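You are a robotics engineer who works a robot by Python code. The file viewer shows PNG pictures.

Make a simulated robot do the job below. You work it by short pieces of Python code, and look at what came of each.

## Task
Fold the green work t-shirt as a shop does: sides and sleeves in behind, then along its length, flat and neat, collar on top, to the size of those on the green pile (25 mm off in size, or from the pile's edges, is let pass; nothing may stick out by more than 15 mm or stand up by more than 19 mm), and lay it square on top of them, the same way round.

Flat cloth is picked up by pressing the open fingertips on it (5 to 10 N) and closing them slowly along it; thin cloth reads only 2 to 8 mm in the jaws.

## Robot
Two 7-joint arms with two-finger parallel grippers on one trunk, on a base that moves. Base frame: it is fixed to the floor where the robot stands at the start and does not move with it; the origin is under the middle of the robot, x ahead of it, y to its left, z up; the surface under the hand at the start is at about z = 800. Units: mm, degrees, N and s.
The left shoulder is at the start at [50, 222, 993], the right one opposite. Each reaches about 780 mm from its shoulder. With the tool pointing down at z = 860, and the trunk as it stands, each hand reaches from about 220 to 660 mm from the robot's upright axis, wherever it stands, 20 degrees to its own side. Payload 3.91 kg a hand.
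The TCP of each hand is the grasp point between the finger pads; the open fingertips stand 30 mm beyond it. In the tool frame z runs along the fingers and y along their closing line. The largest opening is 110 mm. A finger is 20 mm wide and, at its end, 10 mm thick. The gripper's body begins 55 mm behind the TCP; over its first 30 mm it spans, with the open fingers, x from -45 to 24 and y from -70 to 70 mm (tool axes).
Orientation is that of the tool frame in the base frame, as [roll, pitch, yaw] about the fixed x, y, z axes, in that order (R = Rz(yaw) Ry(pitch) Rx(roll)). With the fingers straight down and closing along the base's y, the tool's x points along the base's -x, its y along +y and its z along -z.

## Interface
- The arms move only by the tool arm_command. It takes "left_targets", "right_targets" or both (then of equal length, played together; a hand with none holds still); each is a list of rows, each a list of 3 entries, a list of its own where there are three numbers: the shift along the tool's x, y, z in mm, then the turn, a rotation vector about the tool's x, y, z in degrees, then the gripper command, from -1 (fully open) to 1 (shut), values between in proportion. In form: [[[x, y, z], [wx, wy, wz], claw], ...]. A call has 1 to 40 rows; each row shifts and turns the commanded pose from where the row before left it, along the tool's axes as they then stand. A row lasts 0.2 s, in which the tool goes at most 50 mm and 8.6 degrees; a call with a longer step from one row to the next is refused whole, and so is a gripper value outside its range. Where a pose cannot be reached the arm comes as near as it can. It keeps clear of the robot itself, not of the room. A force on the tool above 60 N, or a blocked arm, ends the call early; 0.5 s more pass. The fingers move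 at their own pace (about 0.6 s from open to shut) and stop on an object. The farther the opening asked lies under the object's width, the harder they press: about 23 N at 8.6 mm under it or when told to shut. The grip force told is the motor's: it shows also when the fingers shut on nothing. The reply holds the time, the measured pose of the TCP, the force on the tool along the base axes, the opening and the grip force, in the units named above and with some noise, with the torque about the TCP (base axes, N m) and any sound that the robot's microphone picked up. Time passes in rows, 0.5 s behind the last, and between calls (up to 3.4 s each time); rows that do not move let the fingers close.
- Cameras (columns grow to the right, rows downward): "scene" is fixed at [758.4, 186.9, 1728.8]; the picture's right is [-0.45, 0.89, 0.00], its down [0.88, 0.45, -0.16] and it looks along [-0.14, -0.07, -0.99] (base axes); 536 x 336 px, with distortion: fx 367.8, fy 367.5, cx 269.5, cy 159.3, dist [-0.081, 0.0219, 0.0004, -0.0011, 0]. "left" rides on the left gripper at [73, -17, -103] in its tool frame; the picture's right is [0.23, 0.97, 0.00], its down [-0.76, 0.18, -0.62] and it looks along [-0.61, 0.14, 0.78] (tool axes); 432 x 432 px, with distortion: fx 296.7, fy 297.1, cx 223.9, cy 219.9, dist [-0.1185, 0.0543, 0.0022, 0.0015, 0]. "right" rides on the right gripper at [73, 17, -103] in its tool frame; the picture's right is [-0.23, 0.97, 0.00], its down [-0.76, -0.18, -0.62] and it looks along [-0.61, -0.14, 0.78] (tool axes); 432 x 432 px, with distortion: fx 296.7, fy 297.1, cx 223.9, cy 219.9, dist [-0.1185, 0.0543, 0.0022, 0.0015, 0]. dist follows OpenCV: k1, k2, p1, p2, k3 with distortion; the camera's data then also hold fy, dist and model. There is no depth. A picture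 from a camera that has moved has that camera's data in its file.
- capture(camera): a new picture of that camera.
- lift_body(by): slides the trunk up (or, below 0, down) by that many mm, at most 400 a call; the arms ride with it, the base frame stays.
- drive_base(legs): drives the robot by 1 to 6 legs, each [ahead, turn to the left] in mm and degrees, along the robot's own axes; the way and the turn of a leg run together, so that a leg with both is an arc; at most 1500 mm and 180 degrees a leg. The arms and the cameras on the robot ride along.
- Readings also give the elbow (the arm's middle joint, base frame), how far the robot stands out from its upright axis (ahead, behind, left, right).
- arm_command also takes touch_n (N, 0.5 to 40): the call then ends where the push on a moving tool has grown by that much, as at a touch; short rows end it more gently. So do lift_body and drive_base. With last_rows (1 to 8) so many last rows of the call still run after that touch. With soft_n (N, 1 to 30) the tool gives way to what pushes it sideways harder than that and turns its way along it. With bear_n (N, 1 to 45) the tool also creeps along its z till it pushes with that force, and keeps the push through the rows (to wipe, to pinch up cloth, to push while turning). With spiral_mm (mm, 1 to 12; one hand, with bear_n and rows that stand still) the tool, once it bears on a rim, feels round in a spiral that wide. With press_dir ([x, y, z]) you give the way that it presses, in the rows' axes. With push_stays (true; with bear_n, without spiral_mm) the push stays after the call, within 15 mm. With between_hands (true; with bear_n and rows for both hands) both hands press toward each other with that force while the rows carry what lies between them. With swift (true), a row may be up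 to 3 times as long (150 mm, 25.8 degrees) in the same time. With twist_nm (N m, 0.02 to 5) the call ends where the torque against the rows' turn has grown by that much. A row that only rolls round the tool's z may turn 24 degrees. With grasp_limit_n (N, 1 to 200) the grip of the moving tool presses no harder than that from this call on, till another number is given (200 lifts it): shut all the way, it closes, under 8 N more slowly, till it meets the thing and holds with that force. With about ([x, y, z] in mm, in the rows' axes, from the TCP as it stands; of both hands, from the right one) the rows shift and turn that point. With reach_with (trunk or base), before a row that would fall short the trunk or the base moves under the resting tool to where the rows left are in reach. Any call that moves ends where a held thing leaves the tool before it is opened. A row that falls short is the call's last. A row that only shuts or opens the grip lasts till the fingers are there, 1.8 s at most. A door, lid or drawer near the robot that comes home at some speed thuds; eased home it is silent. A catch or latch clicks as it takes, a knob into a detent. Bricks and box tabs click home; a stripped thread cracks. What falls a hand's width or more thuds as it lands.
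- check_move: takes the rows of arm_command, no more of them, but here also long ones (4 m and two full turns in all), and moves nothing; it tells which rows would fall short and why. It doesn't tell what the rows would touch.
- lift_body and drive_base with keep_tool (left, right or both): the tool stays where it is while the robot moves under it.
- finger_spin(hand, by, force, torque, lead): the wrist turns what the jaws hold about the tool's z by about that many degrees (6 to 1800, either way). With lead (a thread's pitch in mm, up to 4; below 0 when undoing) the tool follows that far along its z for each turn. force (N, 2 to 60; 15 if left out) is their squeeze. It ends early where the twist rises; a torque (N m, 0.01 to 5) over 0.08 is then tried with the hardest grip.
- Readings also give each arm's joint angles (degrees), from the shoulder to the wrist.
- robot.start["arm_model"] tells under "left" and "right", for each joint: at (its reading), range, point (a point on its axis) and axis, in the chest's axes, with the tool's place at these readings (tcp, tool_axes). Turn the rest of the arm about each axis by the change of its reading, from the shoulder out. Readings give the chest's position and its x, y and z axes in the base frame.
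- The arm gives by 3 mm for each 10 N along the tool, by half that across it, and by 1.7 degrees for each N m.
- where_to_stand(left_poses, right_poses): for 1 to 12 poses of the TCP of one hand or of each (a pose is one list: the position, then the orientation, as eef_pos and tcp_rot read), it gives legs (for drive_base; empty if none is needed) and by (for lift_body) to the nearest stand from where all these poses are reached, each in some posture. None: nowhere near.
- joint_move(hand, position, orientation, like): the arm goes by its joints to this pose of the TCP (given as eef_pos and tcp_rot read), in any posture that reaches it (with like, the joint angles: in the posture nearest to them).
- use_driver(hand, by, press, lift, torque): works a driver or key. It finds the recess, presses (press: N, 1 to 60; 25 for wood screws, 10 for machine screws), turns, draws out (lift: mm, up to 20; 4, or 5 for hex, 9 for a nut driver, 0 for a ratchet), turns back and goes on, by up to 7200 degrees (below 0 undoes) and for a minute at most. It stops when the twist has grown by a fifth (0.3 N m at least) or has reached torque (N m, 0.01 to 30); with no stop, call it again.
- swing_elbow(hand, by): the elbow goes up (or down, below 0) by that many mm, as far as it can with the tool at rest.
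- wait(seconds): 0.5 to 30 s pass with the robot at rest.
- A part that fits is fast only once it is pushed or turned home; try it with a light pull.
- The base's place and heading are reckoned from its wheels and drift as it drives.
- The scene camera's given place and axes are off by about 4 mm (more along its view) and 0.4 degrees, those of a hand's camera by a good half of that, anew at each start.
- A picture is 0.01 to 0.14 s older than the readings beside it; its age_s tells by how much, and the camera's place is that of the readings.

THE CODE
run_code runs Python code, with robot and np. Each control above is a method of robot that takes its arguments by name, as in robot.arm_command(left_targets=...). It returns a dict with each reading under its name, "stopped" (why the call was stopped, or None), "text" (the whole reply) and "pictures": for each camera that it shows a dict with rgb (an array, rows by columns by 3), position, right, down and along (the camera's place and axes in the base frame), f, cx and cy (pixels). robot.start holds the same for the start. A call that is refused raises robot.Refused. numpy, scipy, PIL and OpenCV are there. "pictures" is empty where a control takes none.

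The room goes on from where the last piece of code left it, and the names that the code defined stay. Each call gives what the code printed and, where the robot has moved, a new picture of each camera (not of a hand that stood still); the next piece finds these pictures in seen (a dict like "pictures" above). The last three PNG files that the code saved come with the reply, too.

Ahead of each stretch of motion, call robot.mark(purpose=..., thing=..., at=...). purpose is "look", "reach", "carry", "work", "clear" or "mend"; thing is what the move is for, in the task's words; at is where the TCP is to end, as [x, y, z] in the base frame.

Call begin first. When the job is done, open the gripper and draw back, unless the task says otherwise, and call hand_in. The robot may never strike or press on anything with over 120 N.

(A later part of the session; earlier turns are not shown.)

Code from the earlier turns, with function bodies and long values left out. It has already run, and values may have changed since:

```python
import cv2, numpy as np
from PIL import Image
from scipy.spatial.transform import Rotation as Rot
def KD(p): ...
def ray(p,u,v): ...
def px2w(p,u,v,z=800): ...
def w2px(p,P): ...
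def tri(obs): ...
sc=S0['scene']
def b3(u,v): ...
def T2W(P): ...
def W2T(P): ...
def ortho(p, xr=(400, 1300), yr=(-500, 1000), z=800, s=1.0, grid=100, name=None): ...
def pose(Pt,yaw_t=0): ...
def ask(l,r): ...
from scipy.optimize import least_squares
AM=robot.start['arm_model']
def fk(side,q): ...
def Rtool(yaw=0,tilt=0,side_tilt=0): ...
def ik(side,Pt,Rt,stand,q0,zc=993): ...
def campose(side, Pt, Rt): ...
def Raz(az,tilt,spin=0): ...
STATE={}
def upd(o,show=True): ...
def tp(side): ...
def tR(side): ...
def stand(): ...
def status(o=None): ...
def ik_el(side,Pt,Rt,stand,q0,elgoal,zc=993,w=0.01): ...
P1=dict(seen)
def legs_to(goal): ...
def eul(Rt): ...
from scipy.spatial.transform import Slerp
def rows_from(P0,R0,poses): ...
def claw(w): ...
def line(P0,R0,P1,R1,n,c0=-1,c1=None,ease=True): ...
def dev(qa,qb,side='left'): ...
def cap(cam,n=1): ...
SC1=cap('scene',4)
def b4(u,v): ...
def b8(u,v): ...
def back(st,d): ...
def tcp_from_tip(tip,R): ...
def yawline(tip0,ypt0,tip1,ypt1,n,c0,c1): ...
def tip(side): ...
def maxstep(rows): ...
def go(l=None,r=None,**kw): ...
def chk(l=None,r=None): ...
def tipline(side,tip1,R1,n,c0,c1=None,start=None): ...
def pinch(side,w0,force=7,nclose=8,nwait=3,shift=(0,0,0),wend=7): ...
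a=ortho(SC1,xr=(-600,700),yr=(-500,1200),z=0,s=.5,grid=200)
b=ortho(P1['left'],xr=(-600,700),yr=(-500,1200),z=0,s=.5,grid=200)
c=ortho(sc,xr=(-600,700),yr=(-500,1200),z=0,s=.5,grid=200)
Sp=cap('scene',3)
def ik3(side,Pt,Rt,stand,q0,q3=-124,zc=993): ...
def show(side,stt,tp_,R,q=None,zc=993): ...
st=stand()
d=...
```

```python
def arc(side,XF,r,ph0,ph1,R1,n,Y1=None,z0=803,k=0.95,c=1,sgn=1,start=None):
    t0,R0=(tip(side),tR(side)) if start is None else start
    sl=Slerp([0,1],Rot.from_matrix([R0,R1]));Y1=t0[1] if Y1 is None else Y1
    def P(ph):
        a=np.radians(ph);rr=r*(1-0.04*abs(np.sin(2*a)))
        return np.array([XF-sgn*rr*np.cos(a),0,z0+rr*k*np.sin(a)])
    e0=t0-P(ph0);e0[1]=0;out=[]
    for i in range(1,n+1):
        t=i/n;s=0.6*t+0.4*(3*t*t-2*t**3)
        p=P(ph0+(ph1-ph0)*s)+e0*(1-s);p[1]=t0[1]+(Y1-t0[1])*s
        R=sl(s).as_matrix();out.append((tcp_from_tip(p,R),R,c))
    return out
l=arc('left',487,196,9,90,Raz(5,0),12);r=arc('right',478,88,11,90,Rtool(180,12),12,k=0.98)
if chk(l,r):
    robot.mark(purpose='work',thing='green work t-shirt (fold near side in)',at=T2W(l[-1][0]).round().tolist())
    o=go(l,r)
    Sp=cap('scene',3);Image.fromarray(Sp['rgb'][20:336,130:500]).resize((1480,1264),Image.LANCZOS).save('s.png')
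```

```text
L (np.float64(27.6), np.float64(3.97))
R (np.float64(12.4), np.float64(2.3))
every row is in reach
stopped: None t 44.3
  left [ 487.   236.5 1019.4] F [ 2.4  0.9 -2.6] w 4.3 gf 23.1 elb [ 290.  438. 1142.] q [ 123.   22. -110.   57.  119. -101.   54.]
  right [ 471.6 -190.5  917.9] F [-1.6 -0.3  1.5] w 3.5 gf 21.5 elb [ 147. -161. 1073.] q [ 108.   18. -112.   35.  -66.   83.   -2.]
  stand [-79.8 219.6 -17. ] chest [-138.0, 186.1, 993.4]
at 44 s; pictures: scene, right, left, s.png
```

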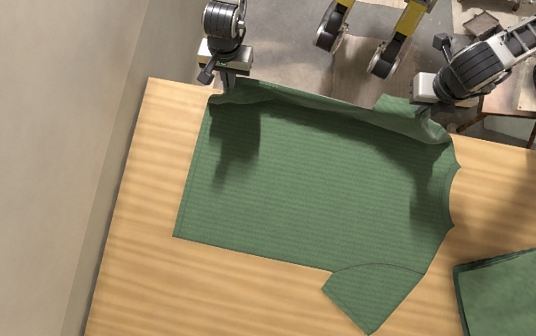

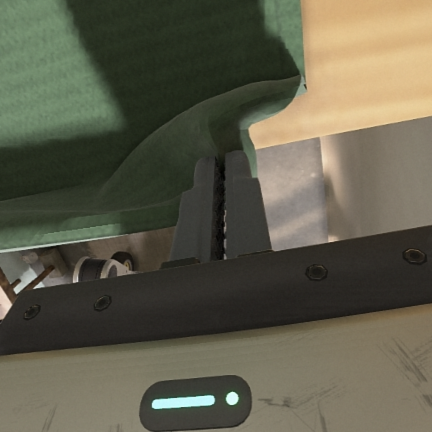

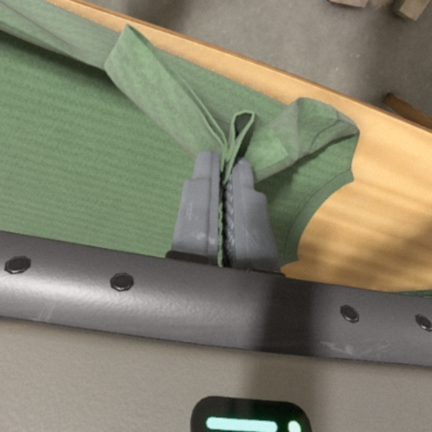

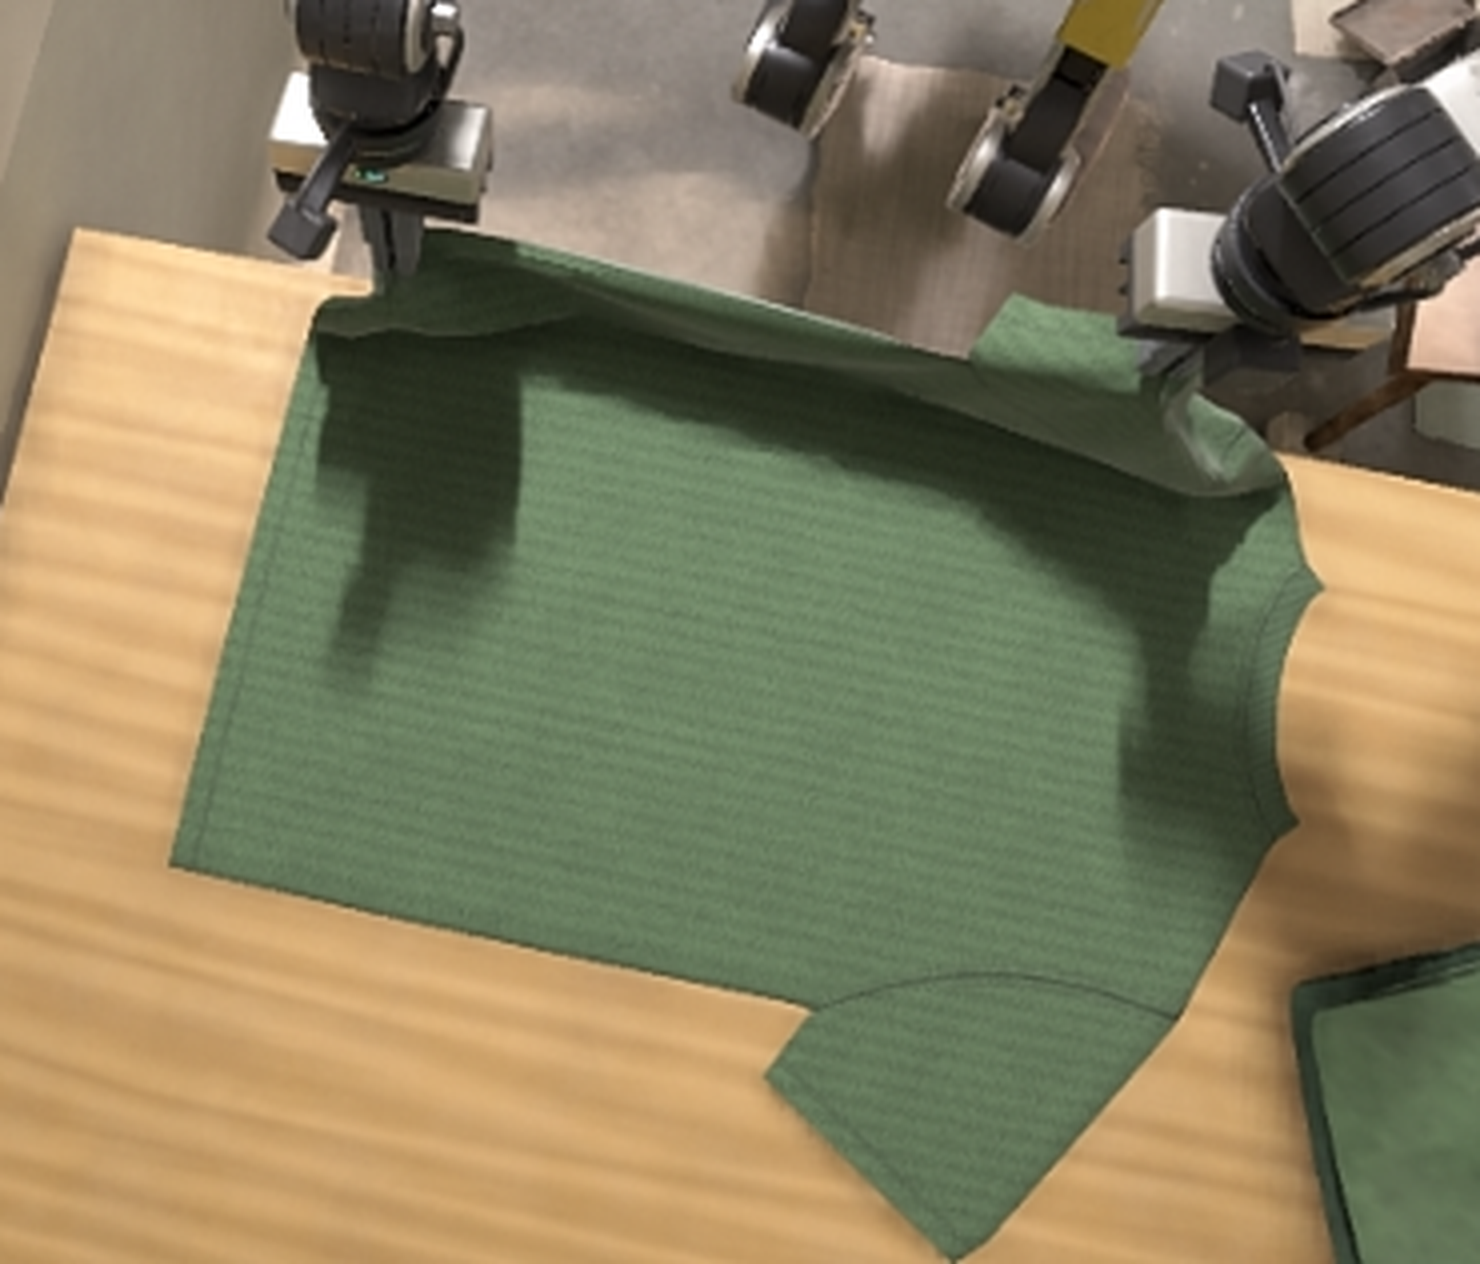

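```python
robot.mark(purpose='work',thing='green work t-shirt (fold near side in)',at=T2W(tp('left')).round().tolist())
o=upd(robot.drive_base(legs=[[200,0]],keep_tool='both'));print(o['text'][:200])
print(tip('left'),tip('right'))
st=stand()
for tl in(-20,-30,-40):
    show('left',st,[683,236,828],Raz(-10,tl));show('right',st,[566,-191,822],Rtool(180,tl))
```

```text
stopped: None t 49.1
  left [ 490.   234.9 1019.6] F [ 1.3 -0.5 -2. ] w 4.3 gf 23.3 elb [ 424.  510. 1155.] q [ 139.   47. -105.  112.  128.  -99.   85.]
  right [ 474.3 -191.6  918.1] F [0.9 1.5 1.2] w 3.5 gf 20.9 elb [ 181. -331. 1110.] q [ 129.   52. -118.  108.  -74.   77.   33.]
  stand [114.9 157.8 -17.1] chest [64.8, 183.5, 993.7]
time_s: 49.1
left_eef_pos: [405.0, 362.3, 1019.6]
left_tcp_rot: [179.8, -0.1, -158.6]
left_wrist_force: [1.4, -0.1, -2.0]
left_moment: [0.14, 0.11, 0.05]
left_width: 4.3
left_finger_force: 23.3
left_j
[489.93578537 235.02254745 989.60022846] [ 480.50696718 -191.62575741  888.75557198]
left [115. 158. -17.] [683 236 828] [ 108.   24. -124.   50.  128.  -99.   26.] 0.0 [ 516.  378. 1068.]
right [115. 158. -17.] [ 566 -191  822] [ 106.   14. -124.   44.  -55.  101.    6.] 0.0 [ 354. -204. 1061.]
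left [115. 158. -17.] [683 236 828] [ 102.   11. -143.   25.  148. -112.   12.] 0.1 [ 519.  311. 1040.]
right [115. 158. -17.] [ 566 -191  822] [ 100.    1. -144.   21.  -39.  112.   -6.] 6.5 [ 382. -149. 1030.]
left [115. 158. -17.] [683 236 828] [ 103.   12. -144.   29.  150. -112.   14.] 29.0 [ 520.  320. 1042.]
right [115. 158. -17.] [ 566 -191  822] [ 101.    2. -144.   26.  -40.  112.   -4.] 35.2 [ 380. -153. 1035.]
at 49 s; pictures: scene, left
```

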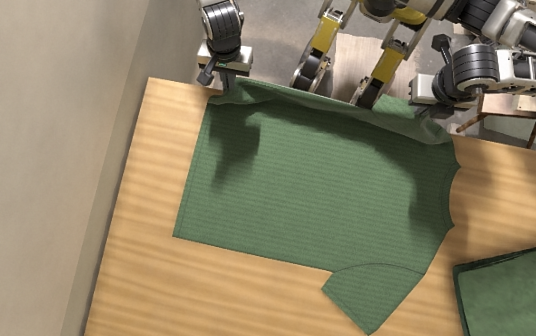

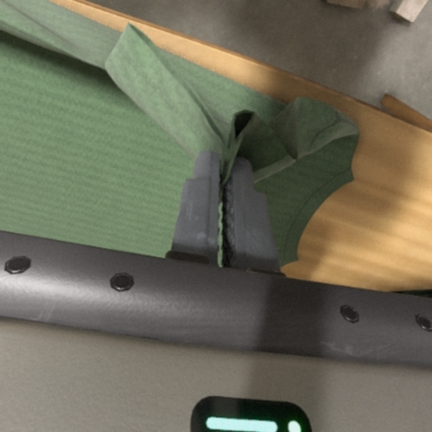

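```python
l=arc('left',487,196,90,142,Raz(-8,-30),9,k=0.9);r=arc('right',478,88,90,142,Rtool(180,-26),9,k=0.98)
if chk(l,r):
    robot.mark(purpose='work',thing='green work t-shirt (fold near side in)',at=T2W(l[-1][0]).round().tolist())
    o=go(l,r)
    print(tip('left'),tip('right'))
    Sp=cap('scene',3);Image.fromarray(Sp['rgb'][20:336,130:500]).resize((1480,1264),Image.LANCZOS).save('s.png')
```

```text
L (np.float64(24.7), np.float64(4.34))
R (np.float64(12.4), np.float64(5.06))
every row is in reach
stopped: None t 52.3
  left [649.  233.1 932.8] F [2.3 0.8 0.2] w 4.3 gf 22.5 elb [ 506.  385. 1092.] q [ 113.   25. -118.   52.  133. -115.   34.]
  right [ 557.6 -191.4  880.8] F [ 0.4 -0.3  0.4] w 3.5 gf 21.1 elb [ 353. -204. 1066.] q [ 106.   14. -120.   42.  -58.  111.    6.]
  stand [114.9 157.8 -17.1] chest [64.7, 183.5, 993.9]
[634.18668299 235.14567674 906.79313714] [ 544.35527825 -191.3963154   853.85917273]
at 52 s; pictures: scene, right, left, s.png
```

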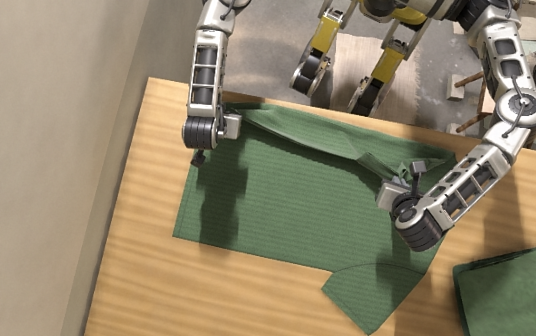

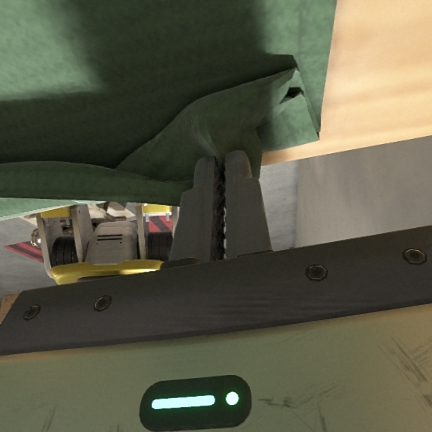

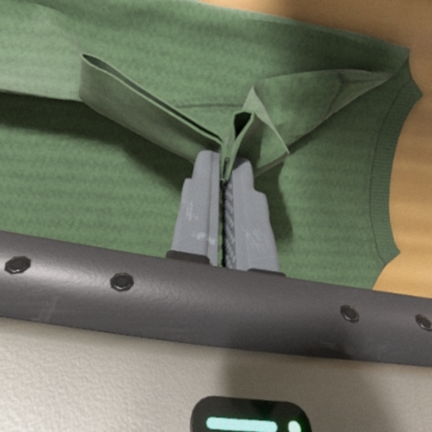

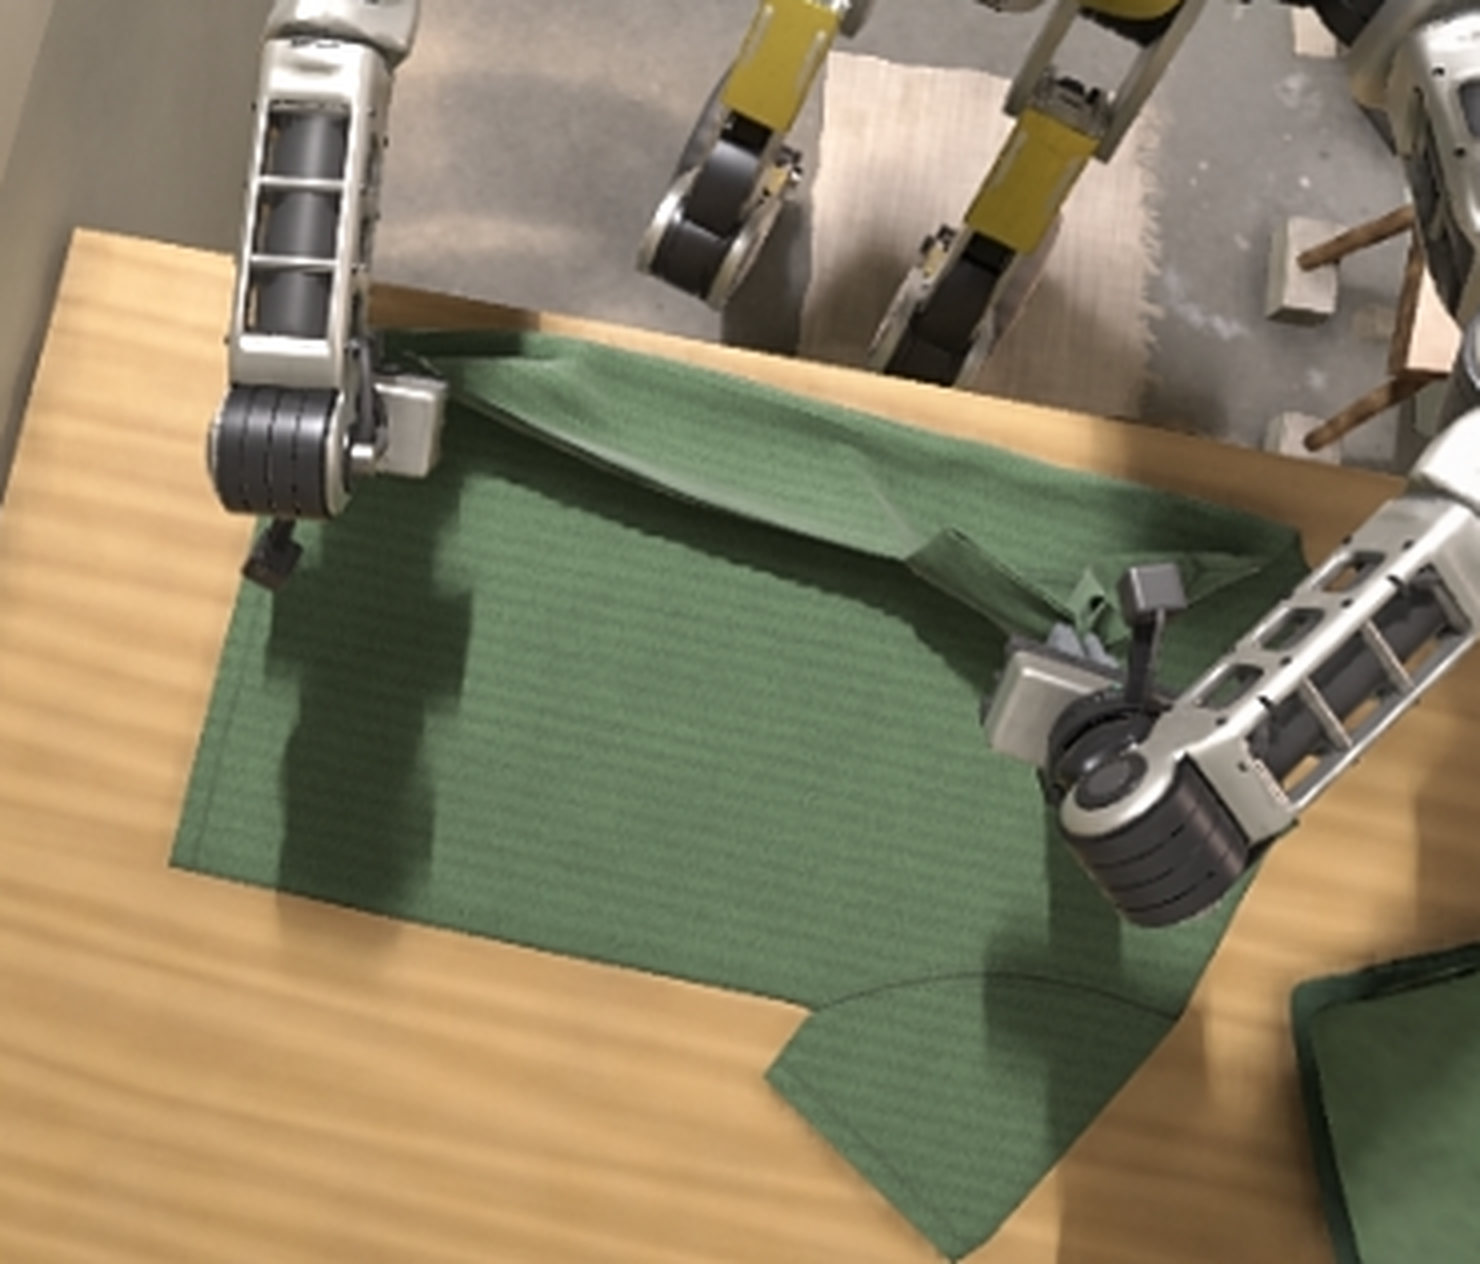

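```python
Rp=cap('right',3);Lp=cap('left',3)
def crop(p,box,s,name,gain=1):
    im=np.clip(p['rgb'][box[1]:box[3],box[0]:box[2]].astype(float)*gain,0,255).astype(np.uint8)
    Image.fromarray(im).resize((im.shape[1]*s,im.shape[0]*s),Image.LANCZOS).save(name)
crop(Rp,(80,20,380,260),4,'r.png',1.8)
ortho(Sp,xr=(400,1050),yr=(-400,550),z=805,s=1.6,grid=50,name='o.png');
```

```text
at 52 s; pictures: r.png, o.png
```

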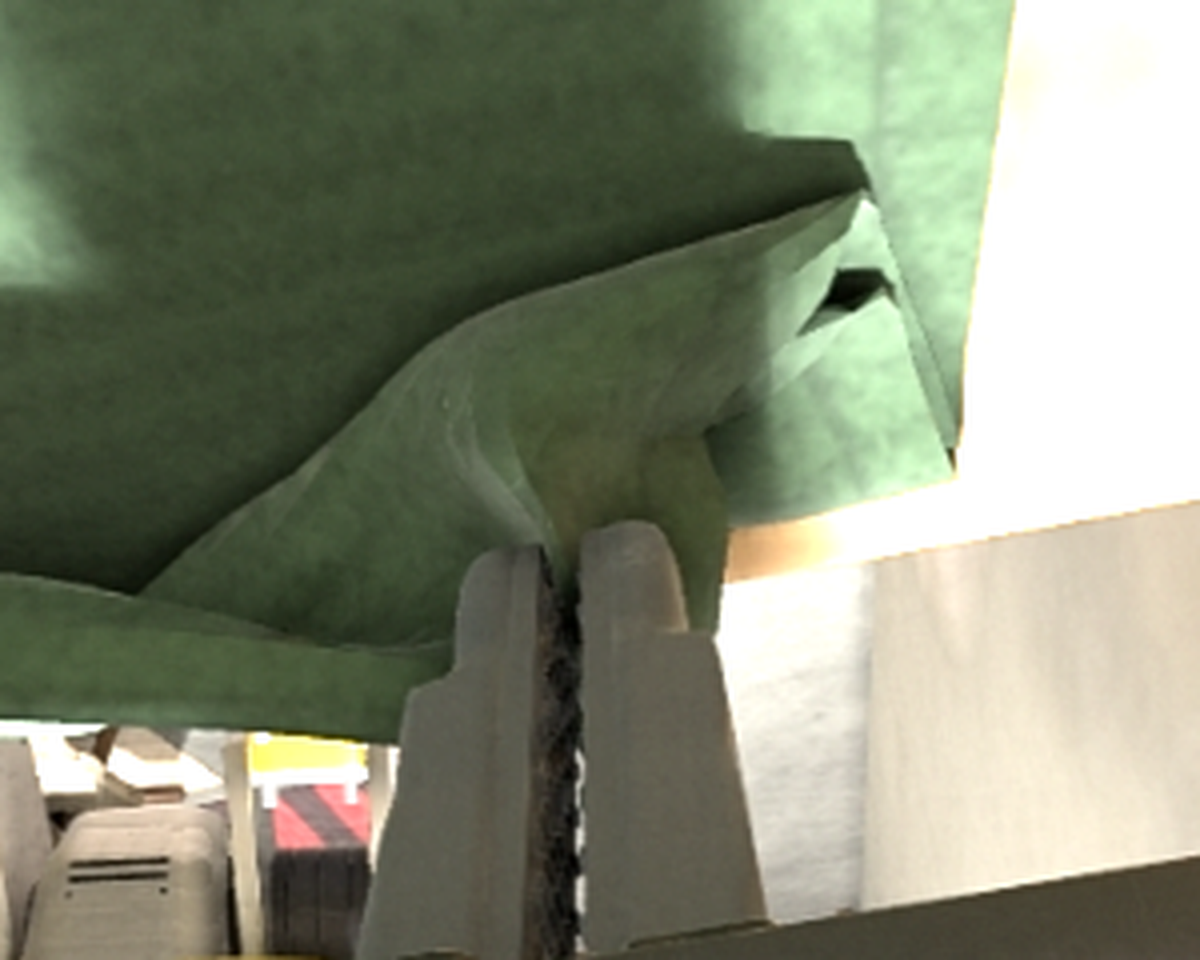

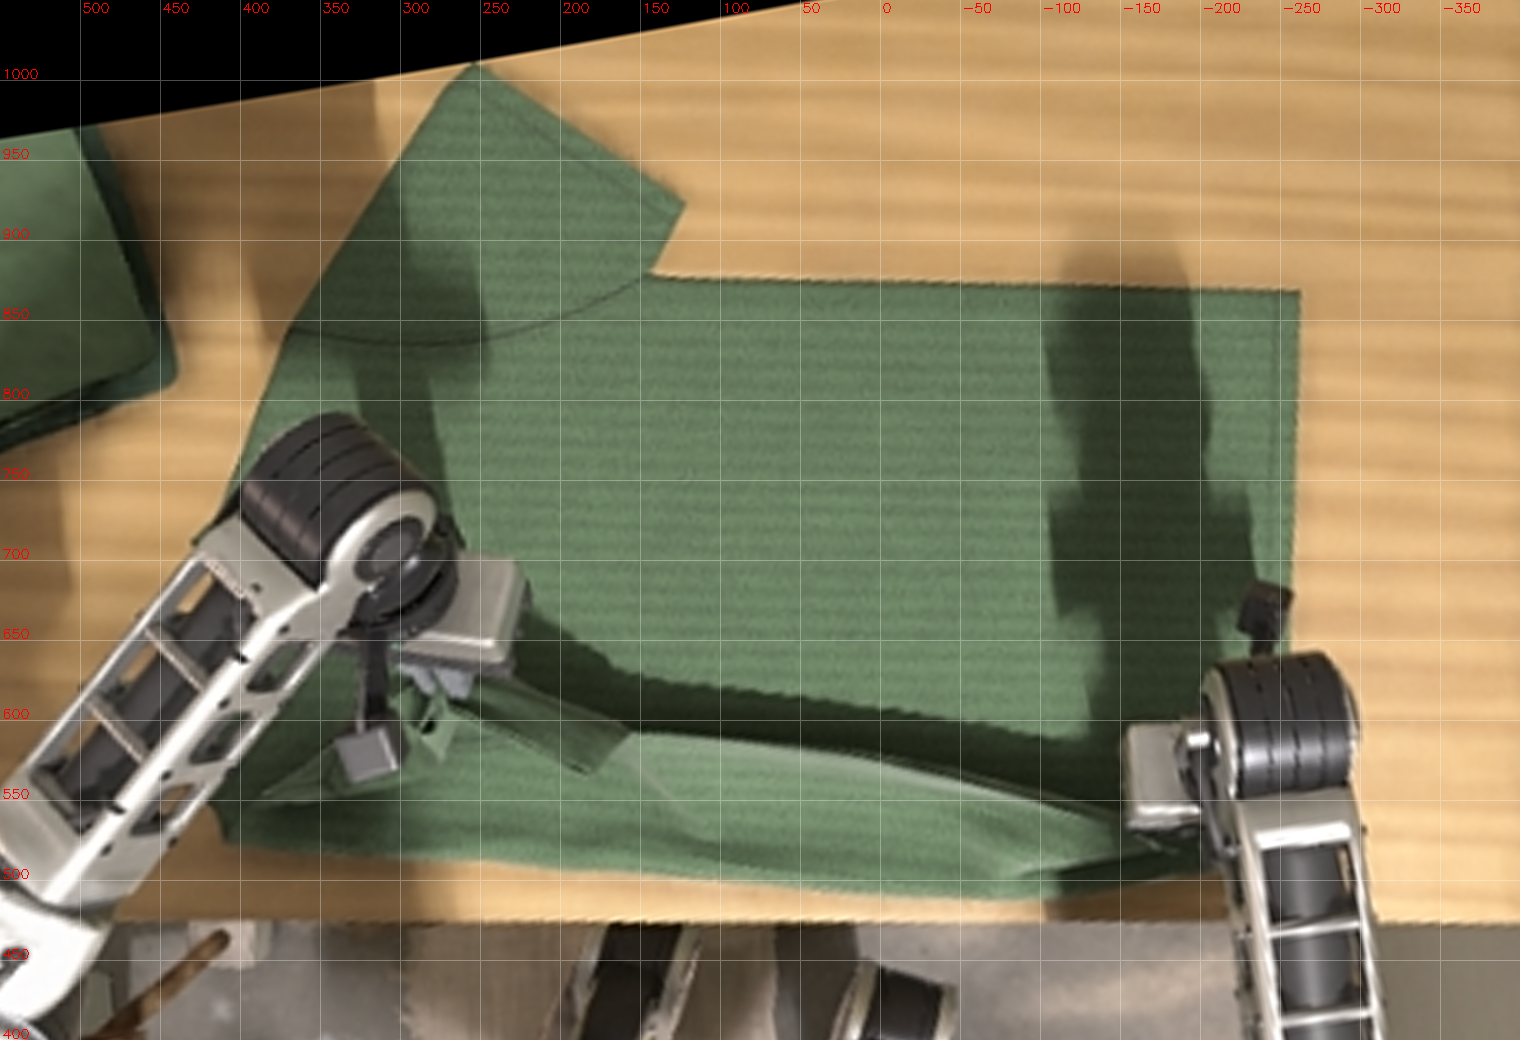

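```python
robot.mark(purpose='work',thing='green work t-shirt (fold near side in)',at=T2W(tp('left')).round().tolist())
o=upd(robot.drive_base(legs=[[150,0]],keep_tool='both'))
print(tip('left'),tip('right'))
st=stand()
for tl in(-45,-55):
    show('left',st,[672,236,845],Raz(-12,tl));show('right',st,[562,-198,838],Rtool(180,tl))
```

```text
stopped: None t 56.0
  left [649.2 231.9 932.6] F [ 2.  -0.4 -0.8] w 4.3 gf 22.9 elb [ 597.  467. 1109.] q [ 126.   50. -118.  102.  137. -103.   57.]
  right [ 556.4 -192.5  880.8] F [-0.5 -1.  -0.1] w 3.5 gf 21.0 elb [ 397. -339. 1108.] q [ 120.   38. -120.   99.  -53.   99.   34.]
  stand [253.4 114.6 -16.9] chest [214.5, 181.2, 993.9]
[634.32233594 234.00777781 906.61923789] [ 543.29051675 -192.49433432  853.81326663]
left [253. 115. -17.] [672 236 845] [ 112.   38. -124.   81.  139. -109.   40.] 0.0 [ 636.  410. 1074.]
right [253. 115. -17.] [ 562 -198  838] [ 111.   24. -126.   75.  -45.  112.   24.] 0.0 [ 459. -291. 1082.]
left [253. 115. -17.] [672 236 845] [ 114.   28. -141.   72.  152. -112.   29.] 0.0 [ 643.  364. 1090.]
right [253. 115. -17.] [ 562 -198  838] [ 114.   13. -144.   69.  -32.  112.   13.] 8.4 [ 482. -247. 1098.]
at 56 s; pictures: scene
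```

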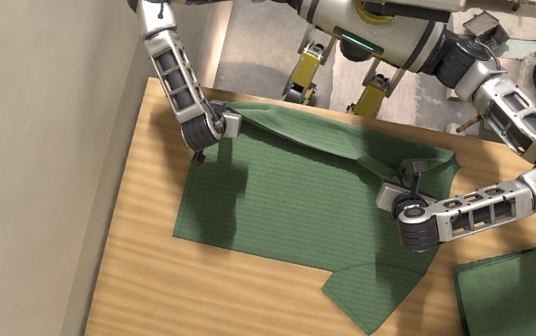

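```python
l=tipline('left',[672,236,845],Raz(-12,-54),7,1);r=tipline('right',[560,-198,836],Rtool(180,-47),7,1)
if chk(l,r):
    robot.mark(purpose='work',thing='green work t-shirt (fold near side in)',at=T2W(l[-1][0]).round().tolist())
    o=go(l,r)
    print(tip('left'),tip('right'))
    Sp=cap('scene',3);ortho(Sp,xr=(400,1050),yr=(-400,550),z=805,s=1.6,grid=50,name='o.png')
    Rp=cap('right',3);crop(Rp,(80,20,380,260),4,'r.png',1.6)
    Lp=cap('left',3);crop(Lp,(0,0,432,260),3,'l.png',1.2)
```

```text
L (np.float64(15.0), np.float64(4.32))
R (np.float64(6.4), np.float64(3.75))
every row is in reach
stopped: None t 57.9
  left [695.5 230.8 863.1] F [ 2.3  0.4 -0.4] w 4.3 gf 23.0 elb [ 649.  392. 1061.] q [ 108.   35. -125.   75.  144. -115.   38.]
  right [ 581.9 -197.8  856.1] F [ 0.5 -1.8 -1.2] w 3.5 gf 20.6 elb [ 463. -296. 1070.] q [ 108.   25. -123.   75.  -47.  114.   26.]
  stand [253.5 114.6 -16.9] chest [214.7, 181.2, 994.9]
[671.81242514 235.7537853  845.38193792] [ 559.94376834 -197.72427738  835.67865387]
at 59 s; pictures: scene, right, left, o.png, r.png, l.png
```

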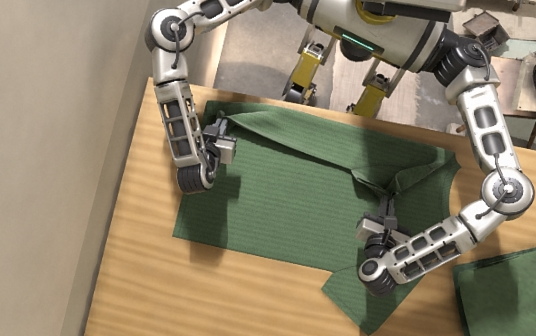

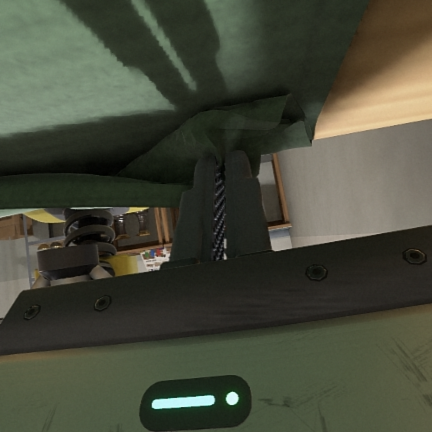

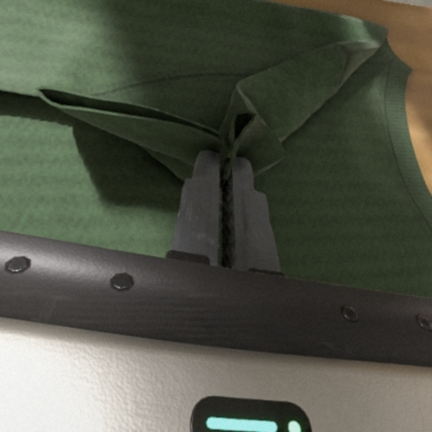

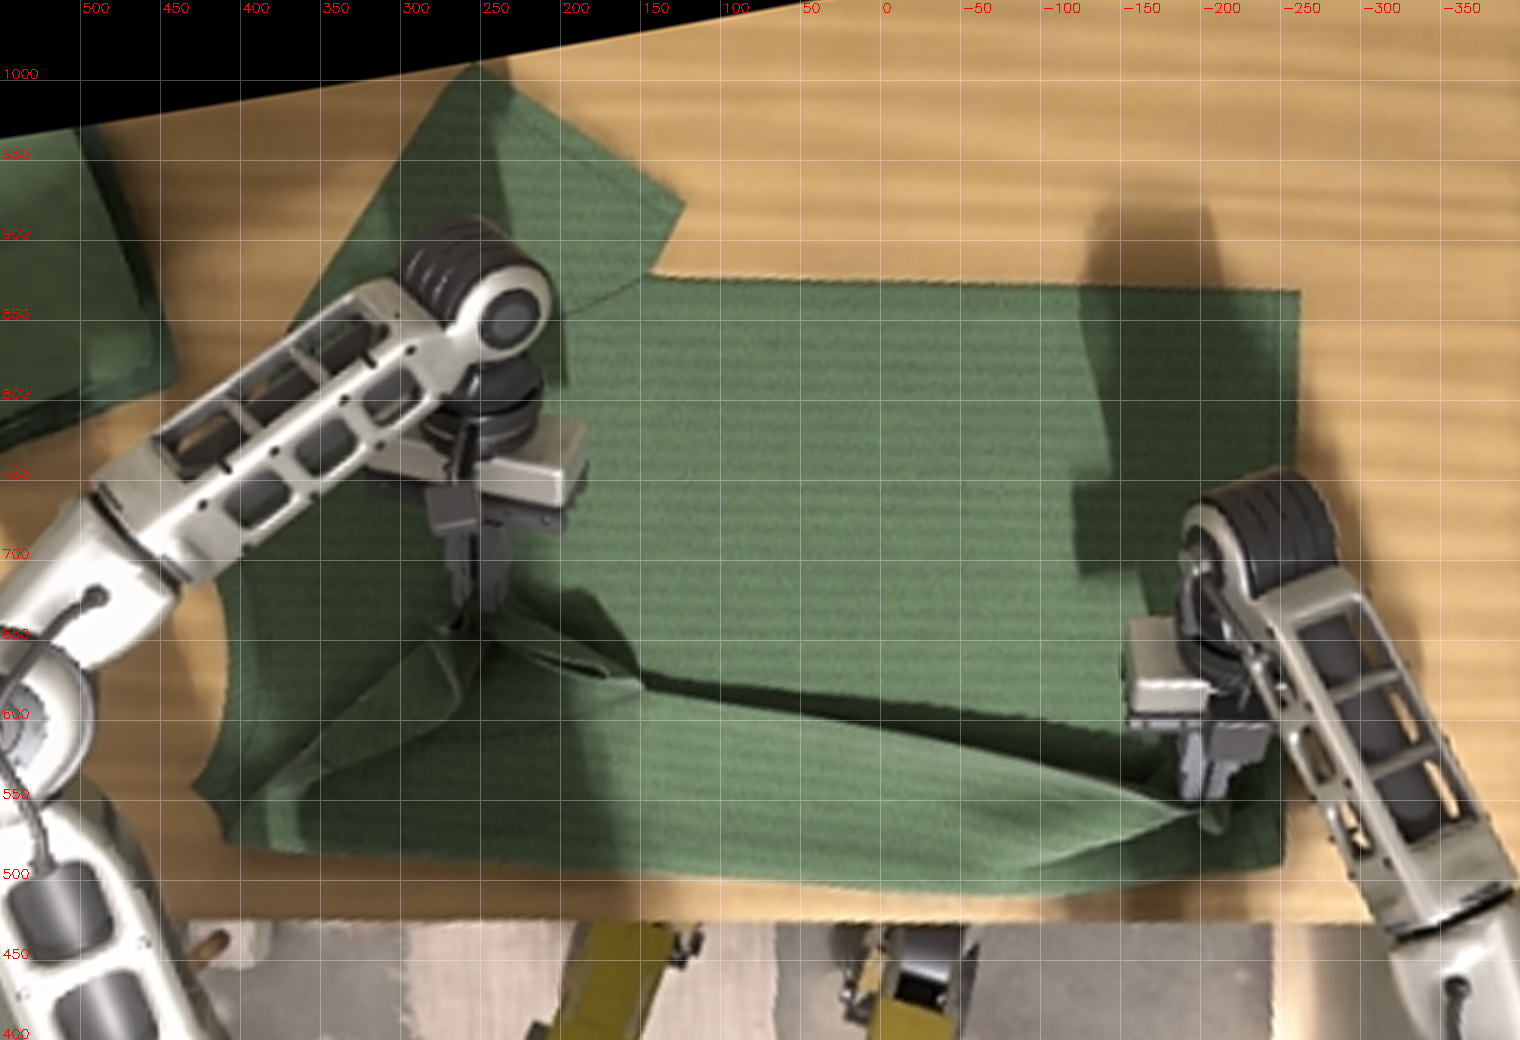

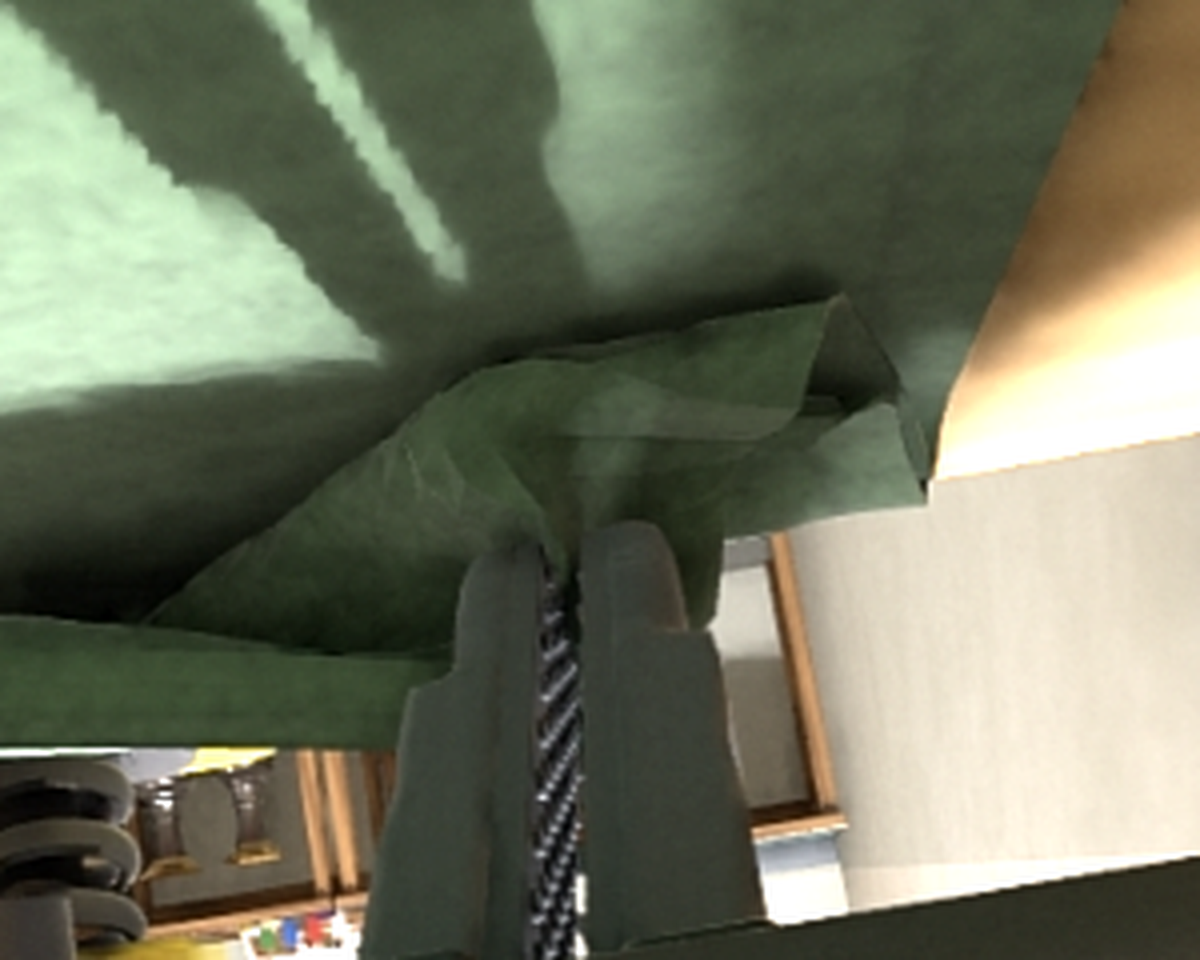

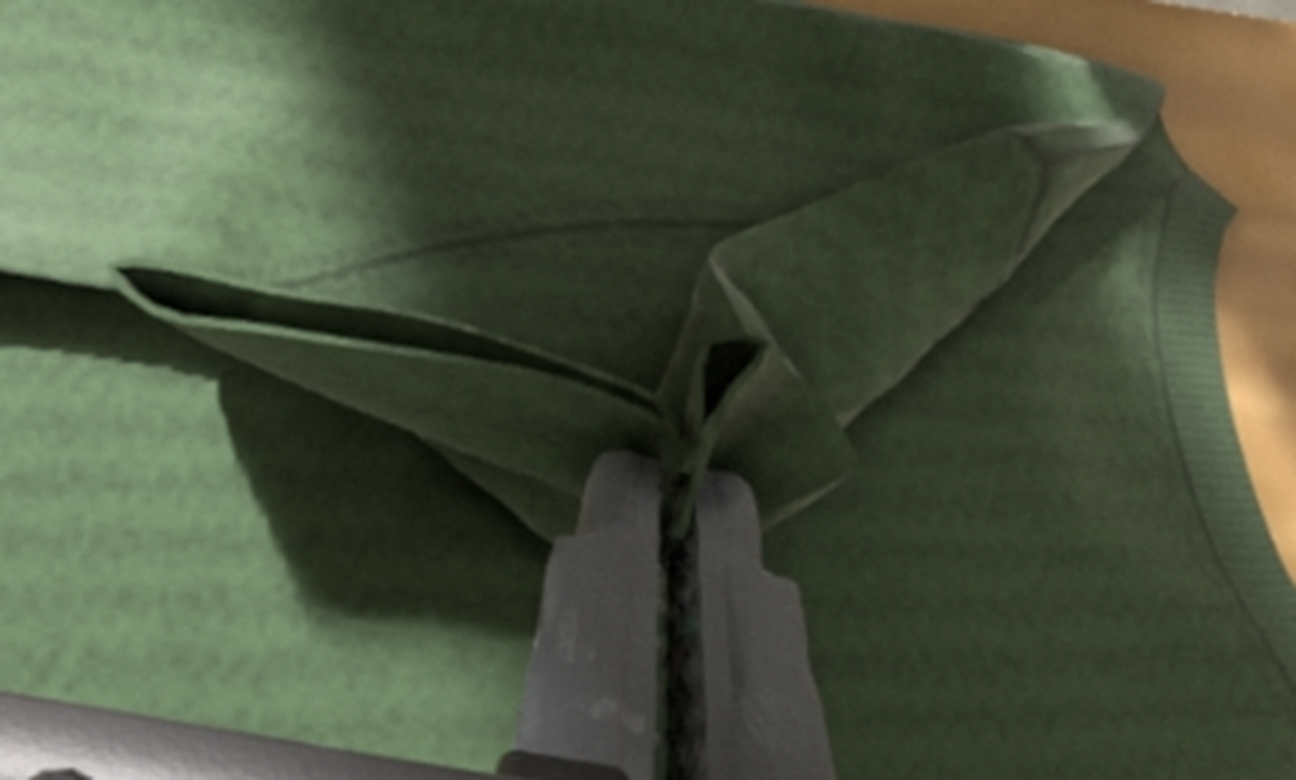

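```python
def hold(side,n,c0,c1): return [(tp(side),tR(side),c0+(c1-c0)*(i+1)/n) for i in range(n)]
g=claw(50)
l=hold('left',3,claw(6),g)+tipline('left',[790,236,900],Raz(-10,-25),7,g)
r=hold('right',3,claw(6),g)+tipline('right',[680,-205,890],Rtool(180,-15),7,g)
if chk(l,r):
    robot.mark(purpose='clear',thing='green work t-shirt (near side)',at=T2W(l[-1][0]).round().tolist())
    o=go(l,r)
    Sp=cap('scene',3);ortho(Sp,xr=(400,1050),yr=(-400,550),z=805,s=1.6,grid=50,name='o.png')
```

```text
L (np.float64(22.2), np.float64(5.13))
R (np.float64(21.9), np.float64(5.71))
every row is in reach
stopped: None t 61.8
  left [803.2 233.4 926.7] F [ 0.7 -0.  -0.4] w 49.9 gf 0.1 elb [ 641.  376. 1099.] q [ 116.   31. -122.   58.  129. -111.   28.]
  right [ 688.1 -205.3  919.4] F [ 0.2 -1.   0.5] w 49.5 gf 0.0 elb [ 458. -279. 1110.] q [ 116.   22. -117.   64.  -57.  101.   19.]
  stand [253.5 114.6 -16.9] chest [214.7, 181.1, 993.0]
at 62 s; pictures: scene, right, left, o.png
```

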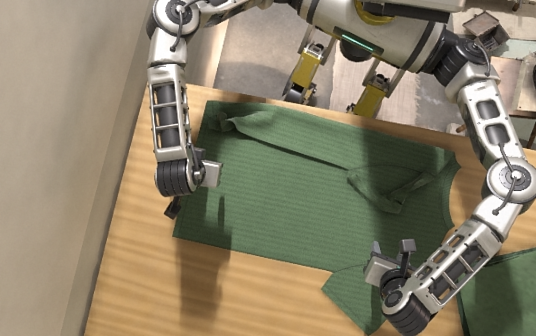

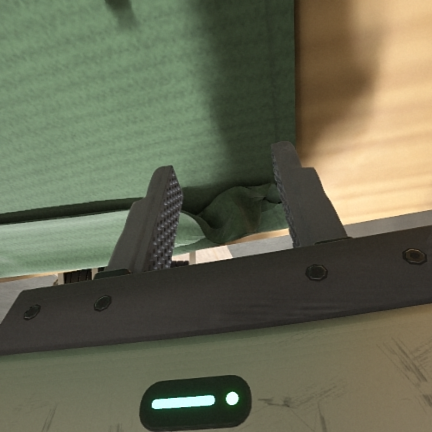

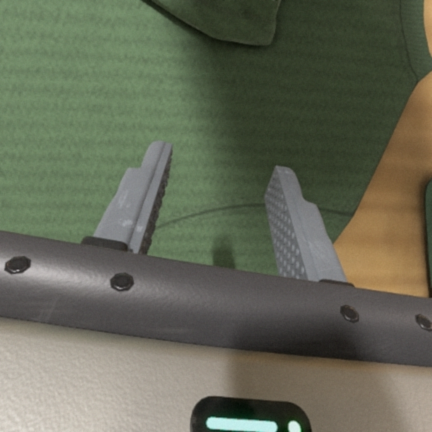

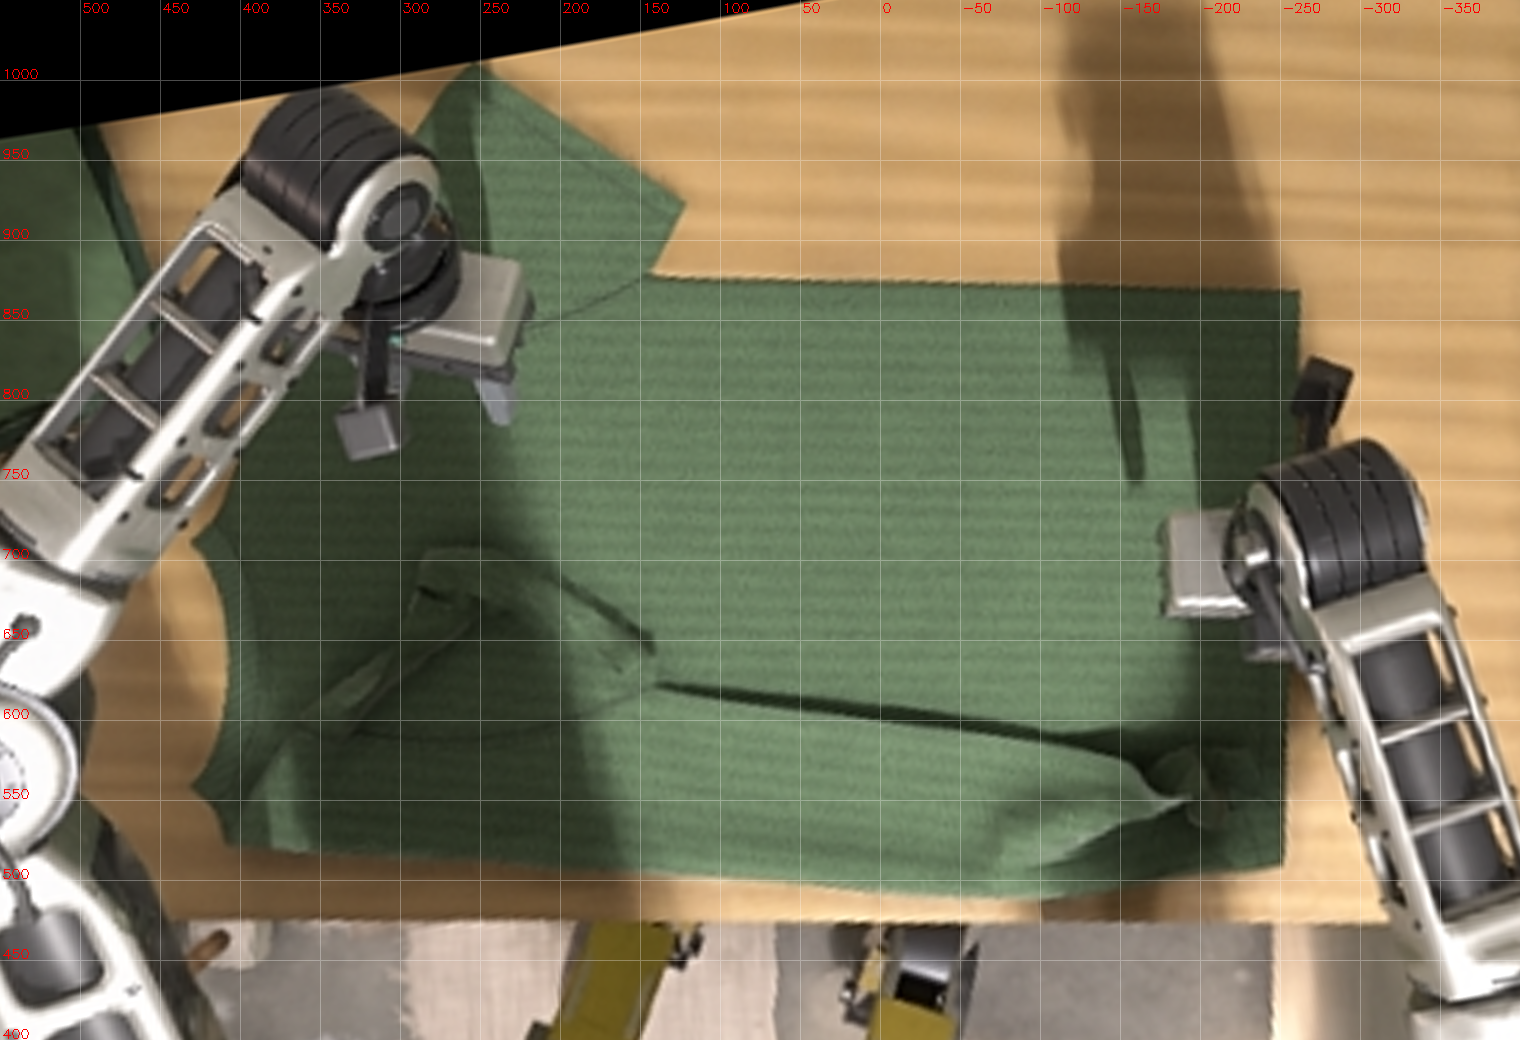

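```python
def enh(im,g=0.6):
    x=im.astype(float)/255;y=x.mean(2);m=cv2.GaussianBlur(y,(0,0),im.shape[1]/14)
    return (np.clip(x*(0.45/np.maximum(m,0.03))[...,None]**0.85,0,1)*255).astype(np.uint8)
def cropE(p,box,s,name=None):
    im=p['rgb'][box[1]:box[3],box[0]:box[2]]
    im=np.array(Image.fromarray(im).resize((im.shape[1]*s,im.shape[0]*s),Image.LANCZOS));im=enh(im)
    if name: Image.fromarray(im).save(name)
    return im
Sp=cap('scene',8);Rp=cap('right',6)
cropE(Rp,(100,140,320,280),6,'r.png')
a=enh(ortho(Sp,xr=(470,740),yr=(-290,-20),z=808,s=3,grid=0));b=enh(ortho(Sp,xr=(470,740),yr=(120,450),z=808,s=3,grid=0))
Image.fromarray(np.hstack([b,a])).save('o.png')
```

```text
at 62 s; pictures: r.png, o.png
```

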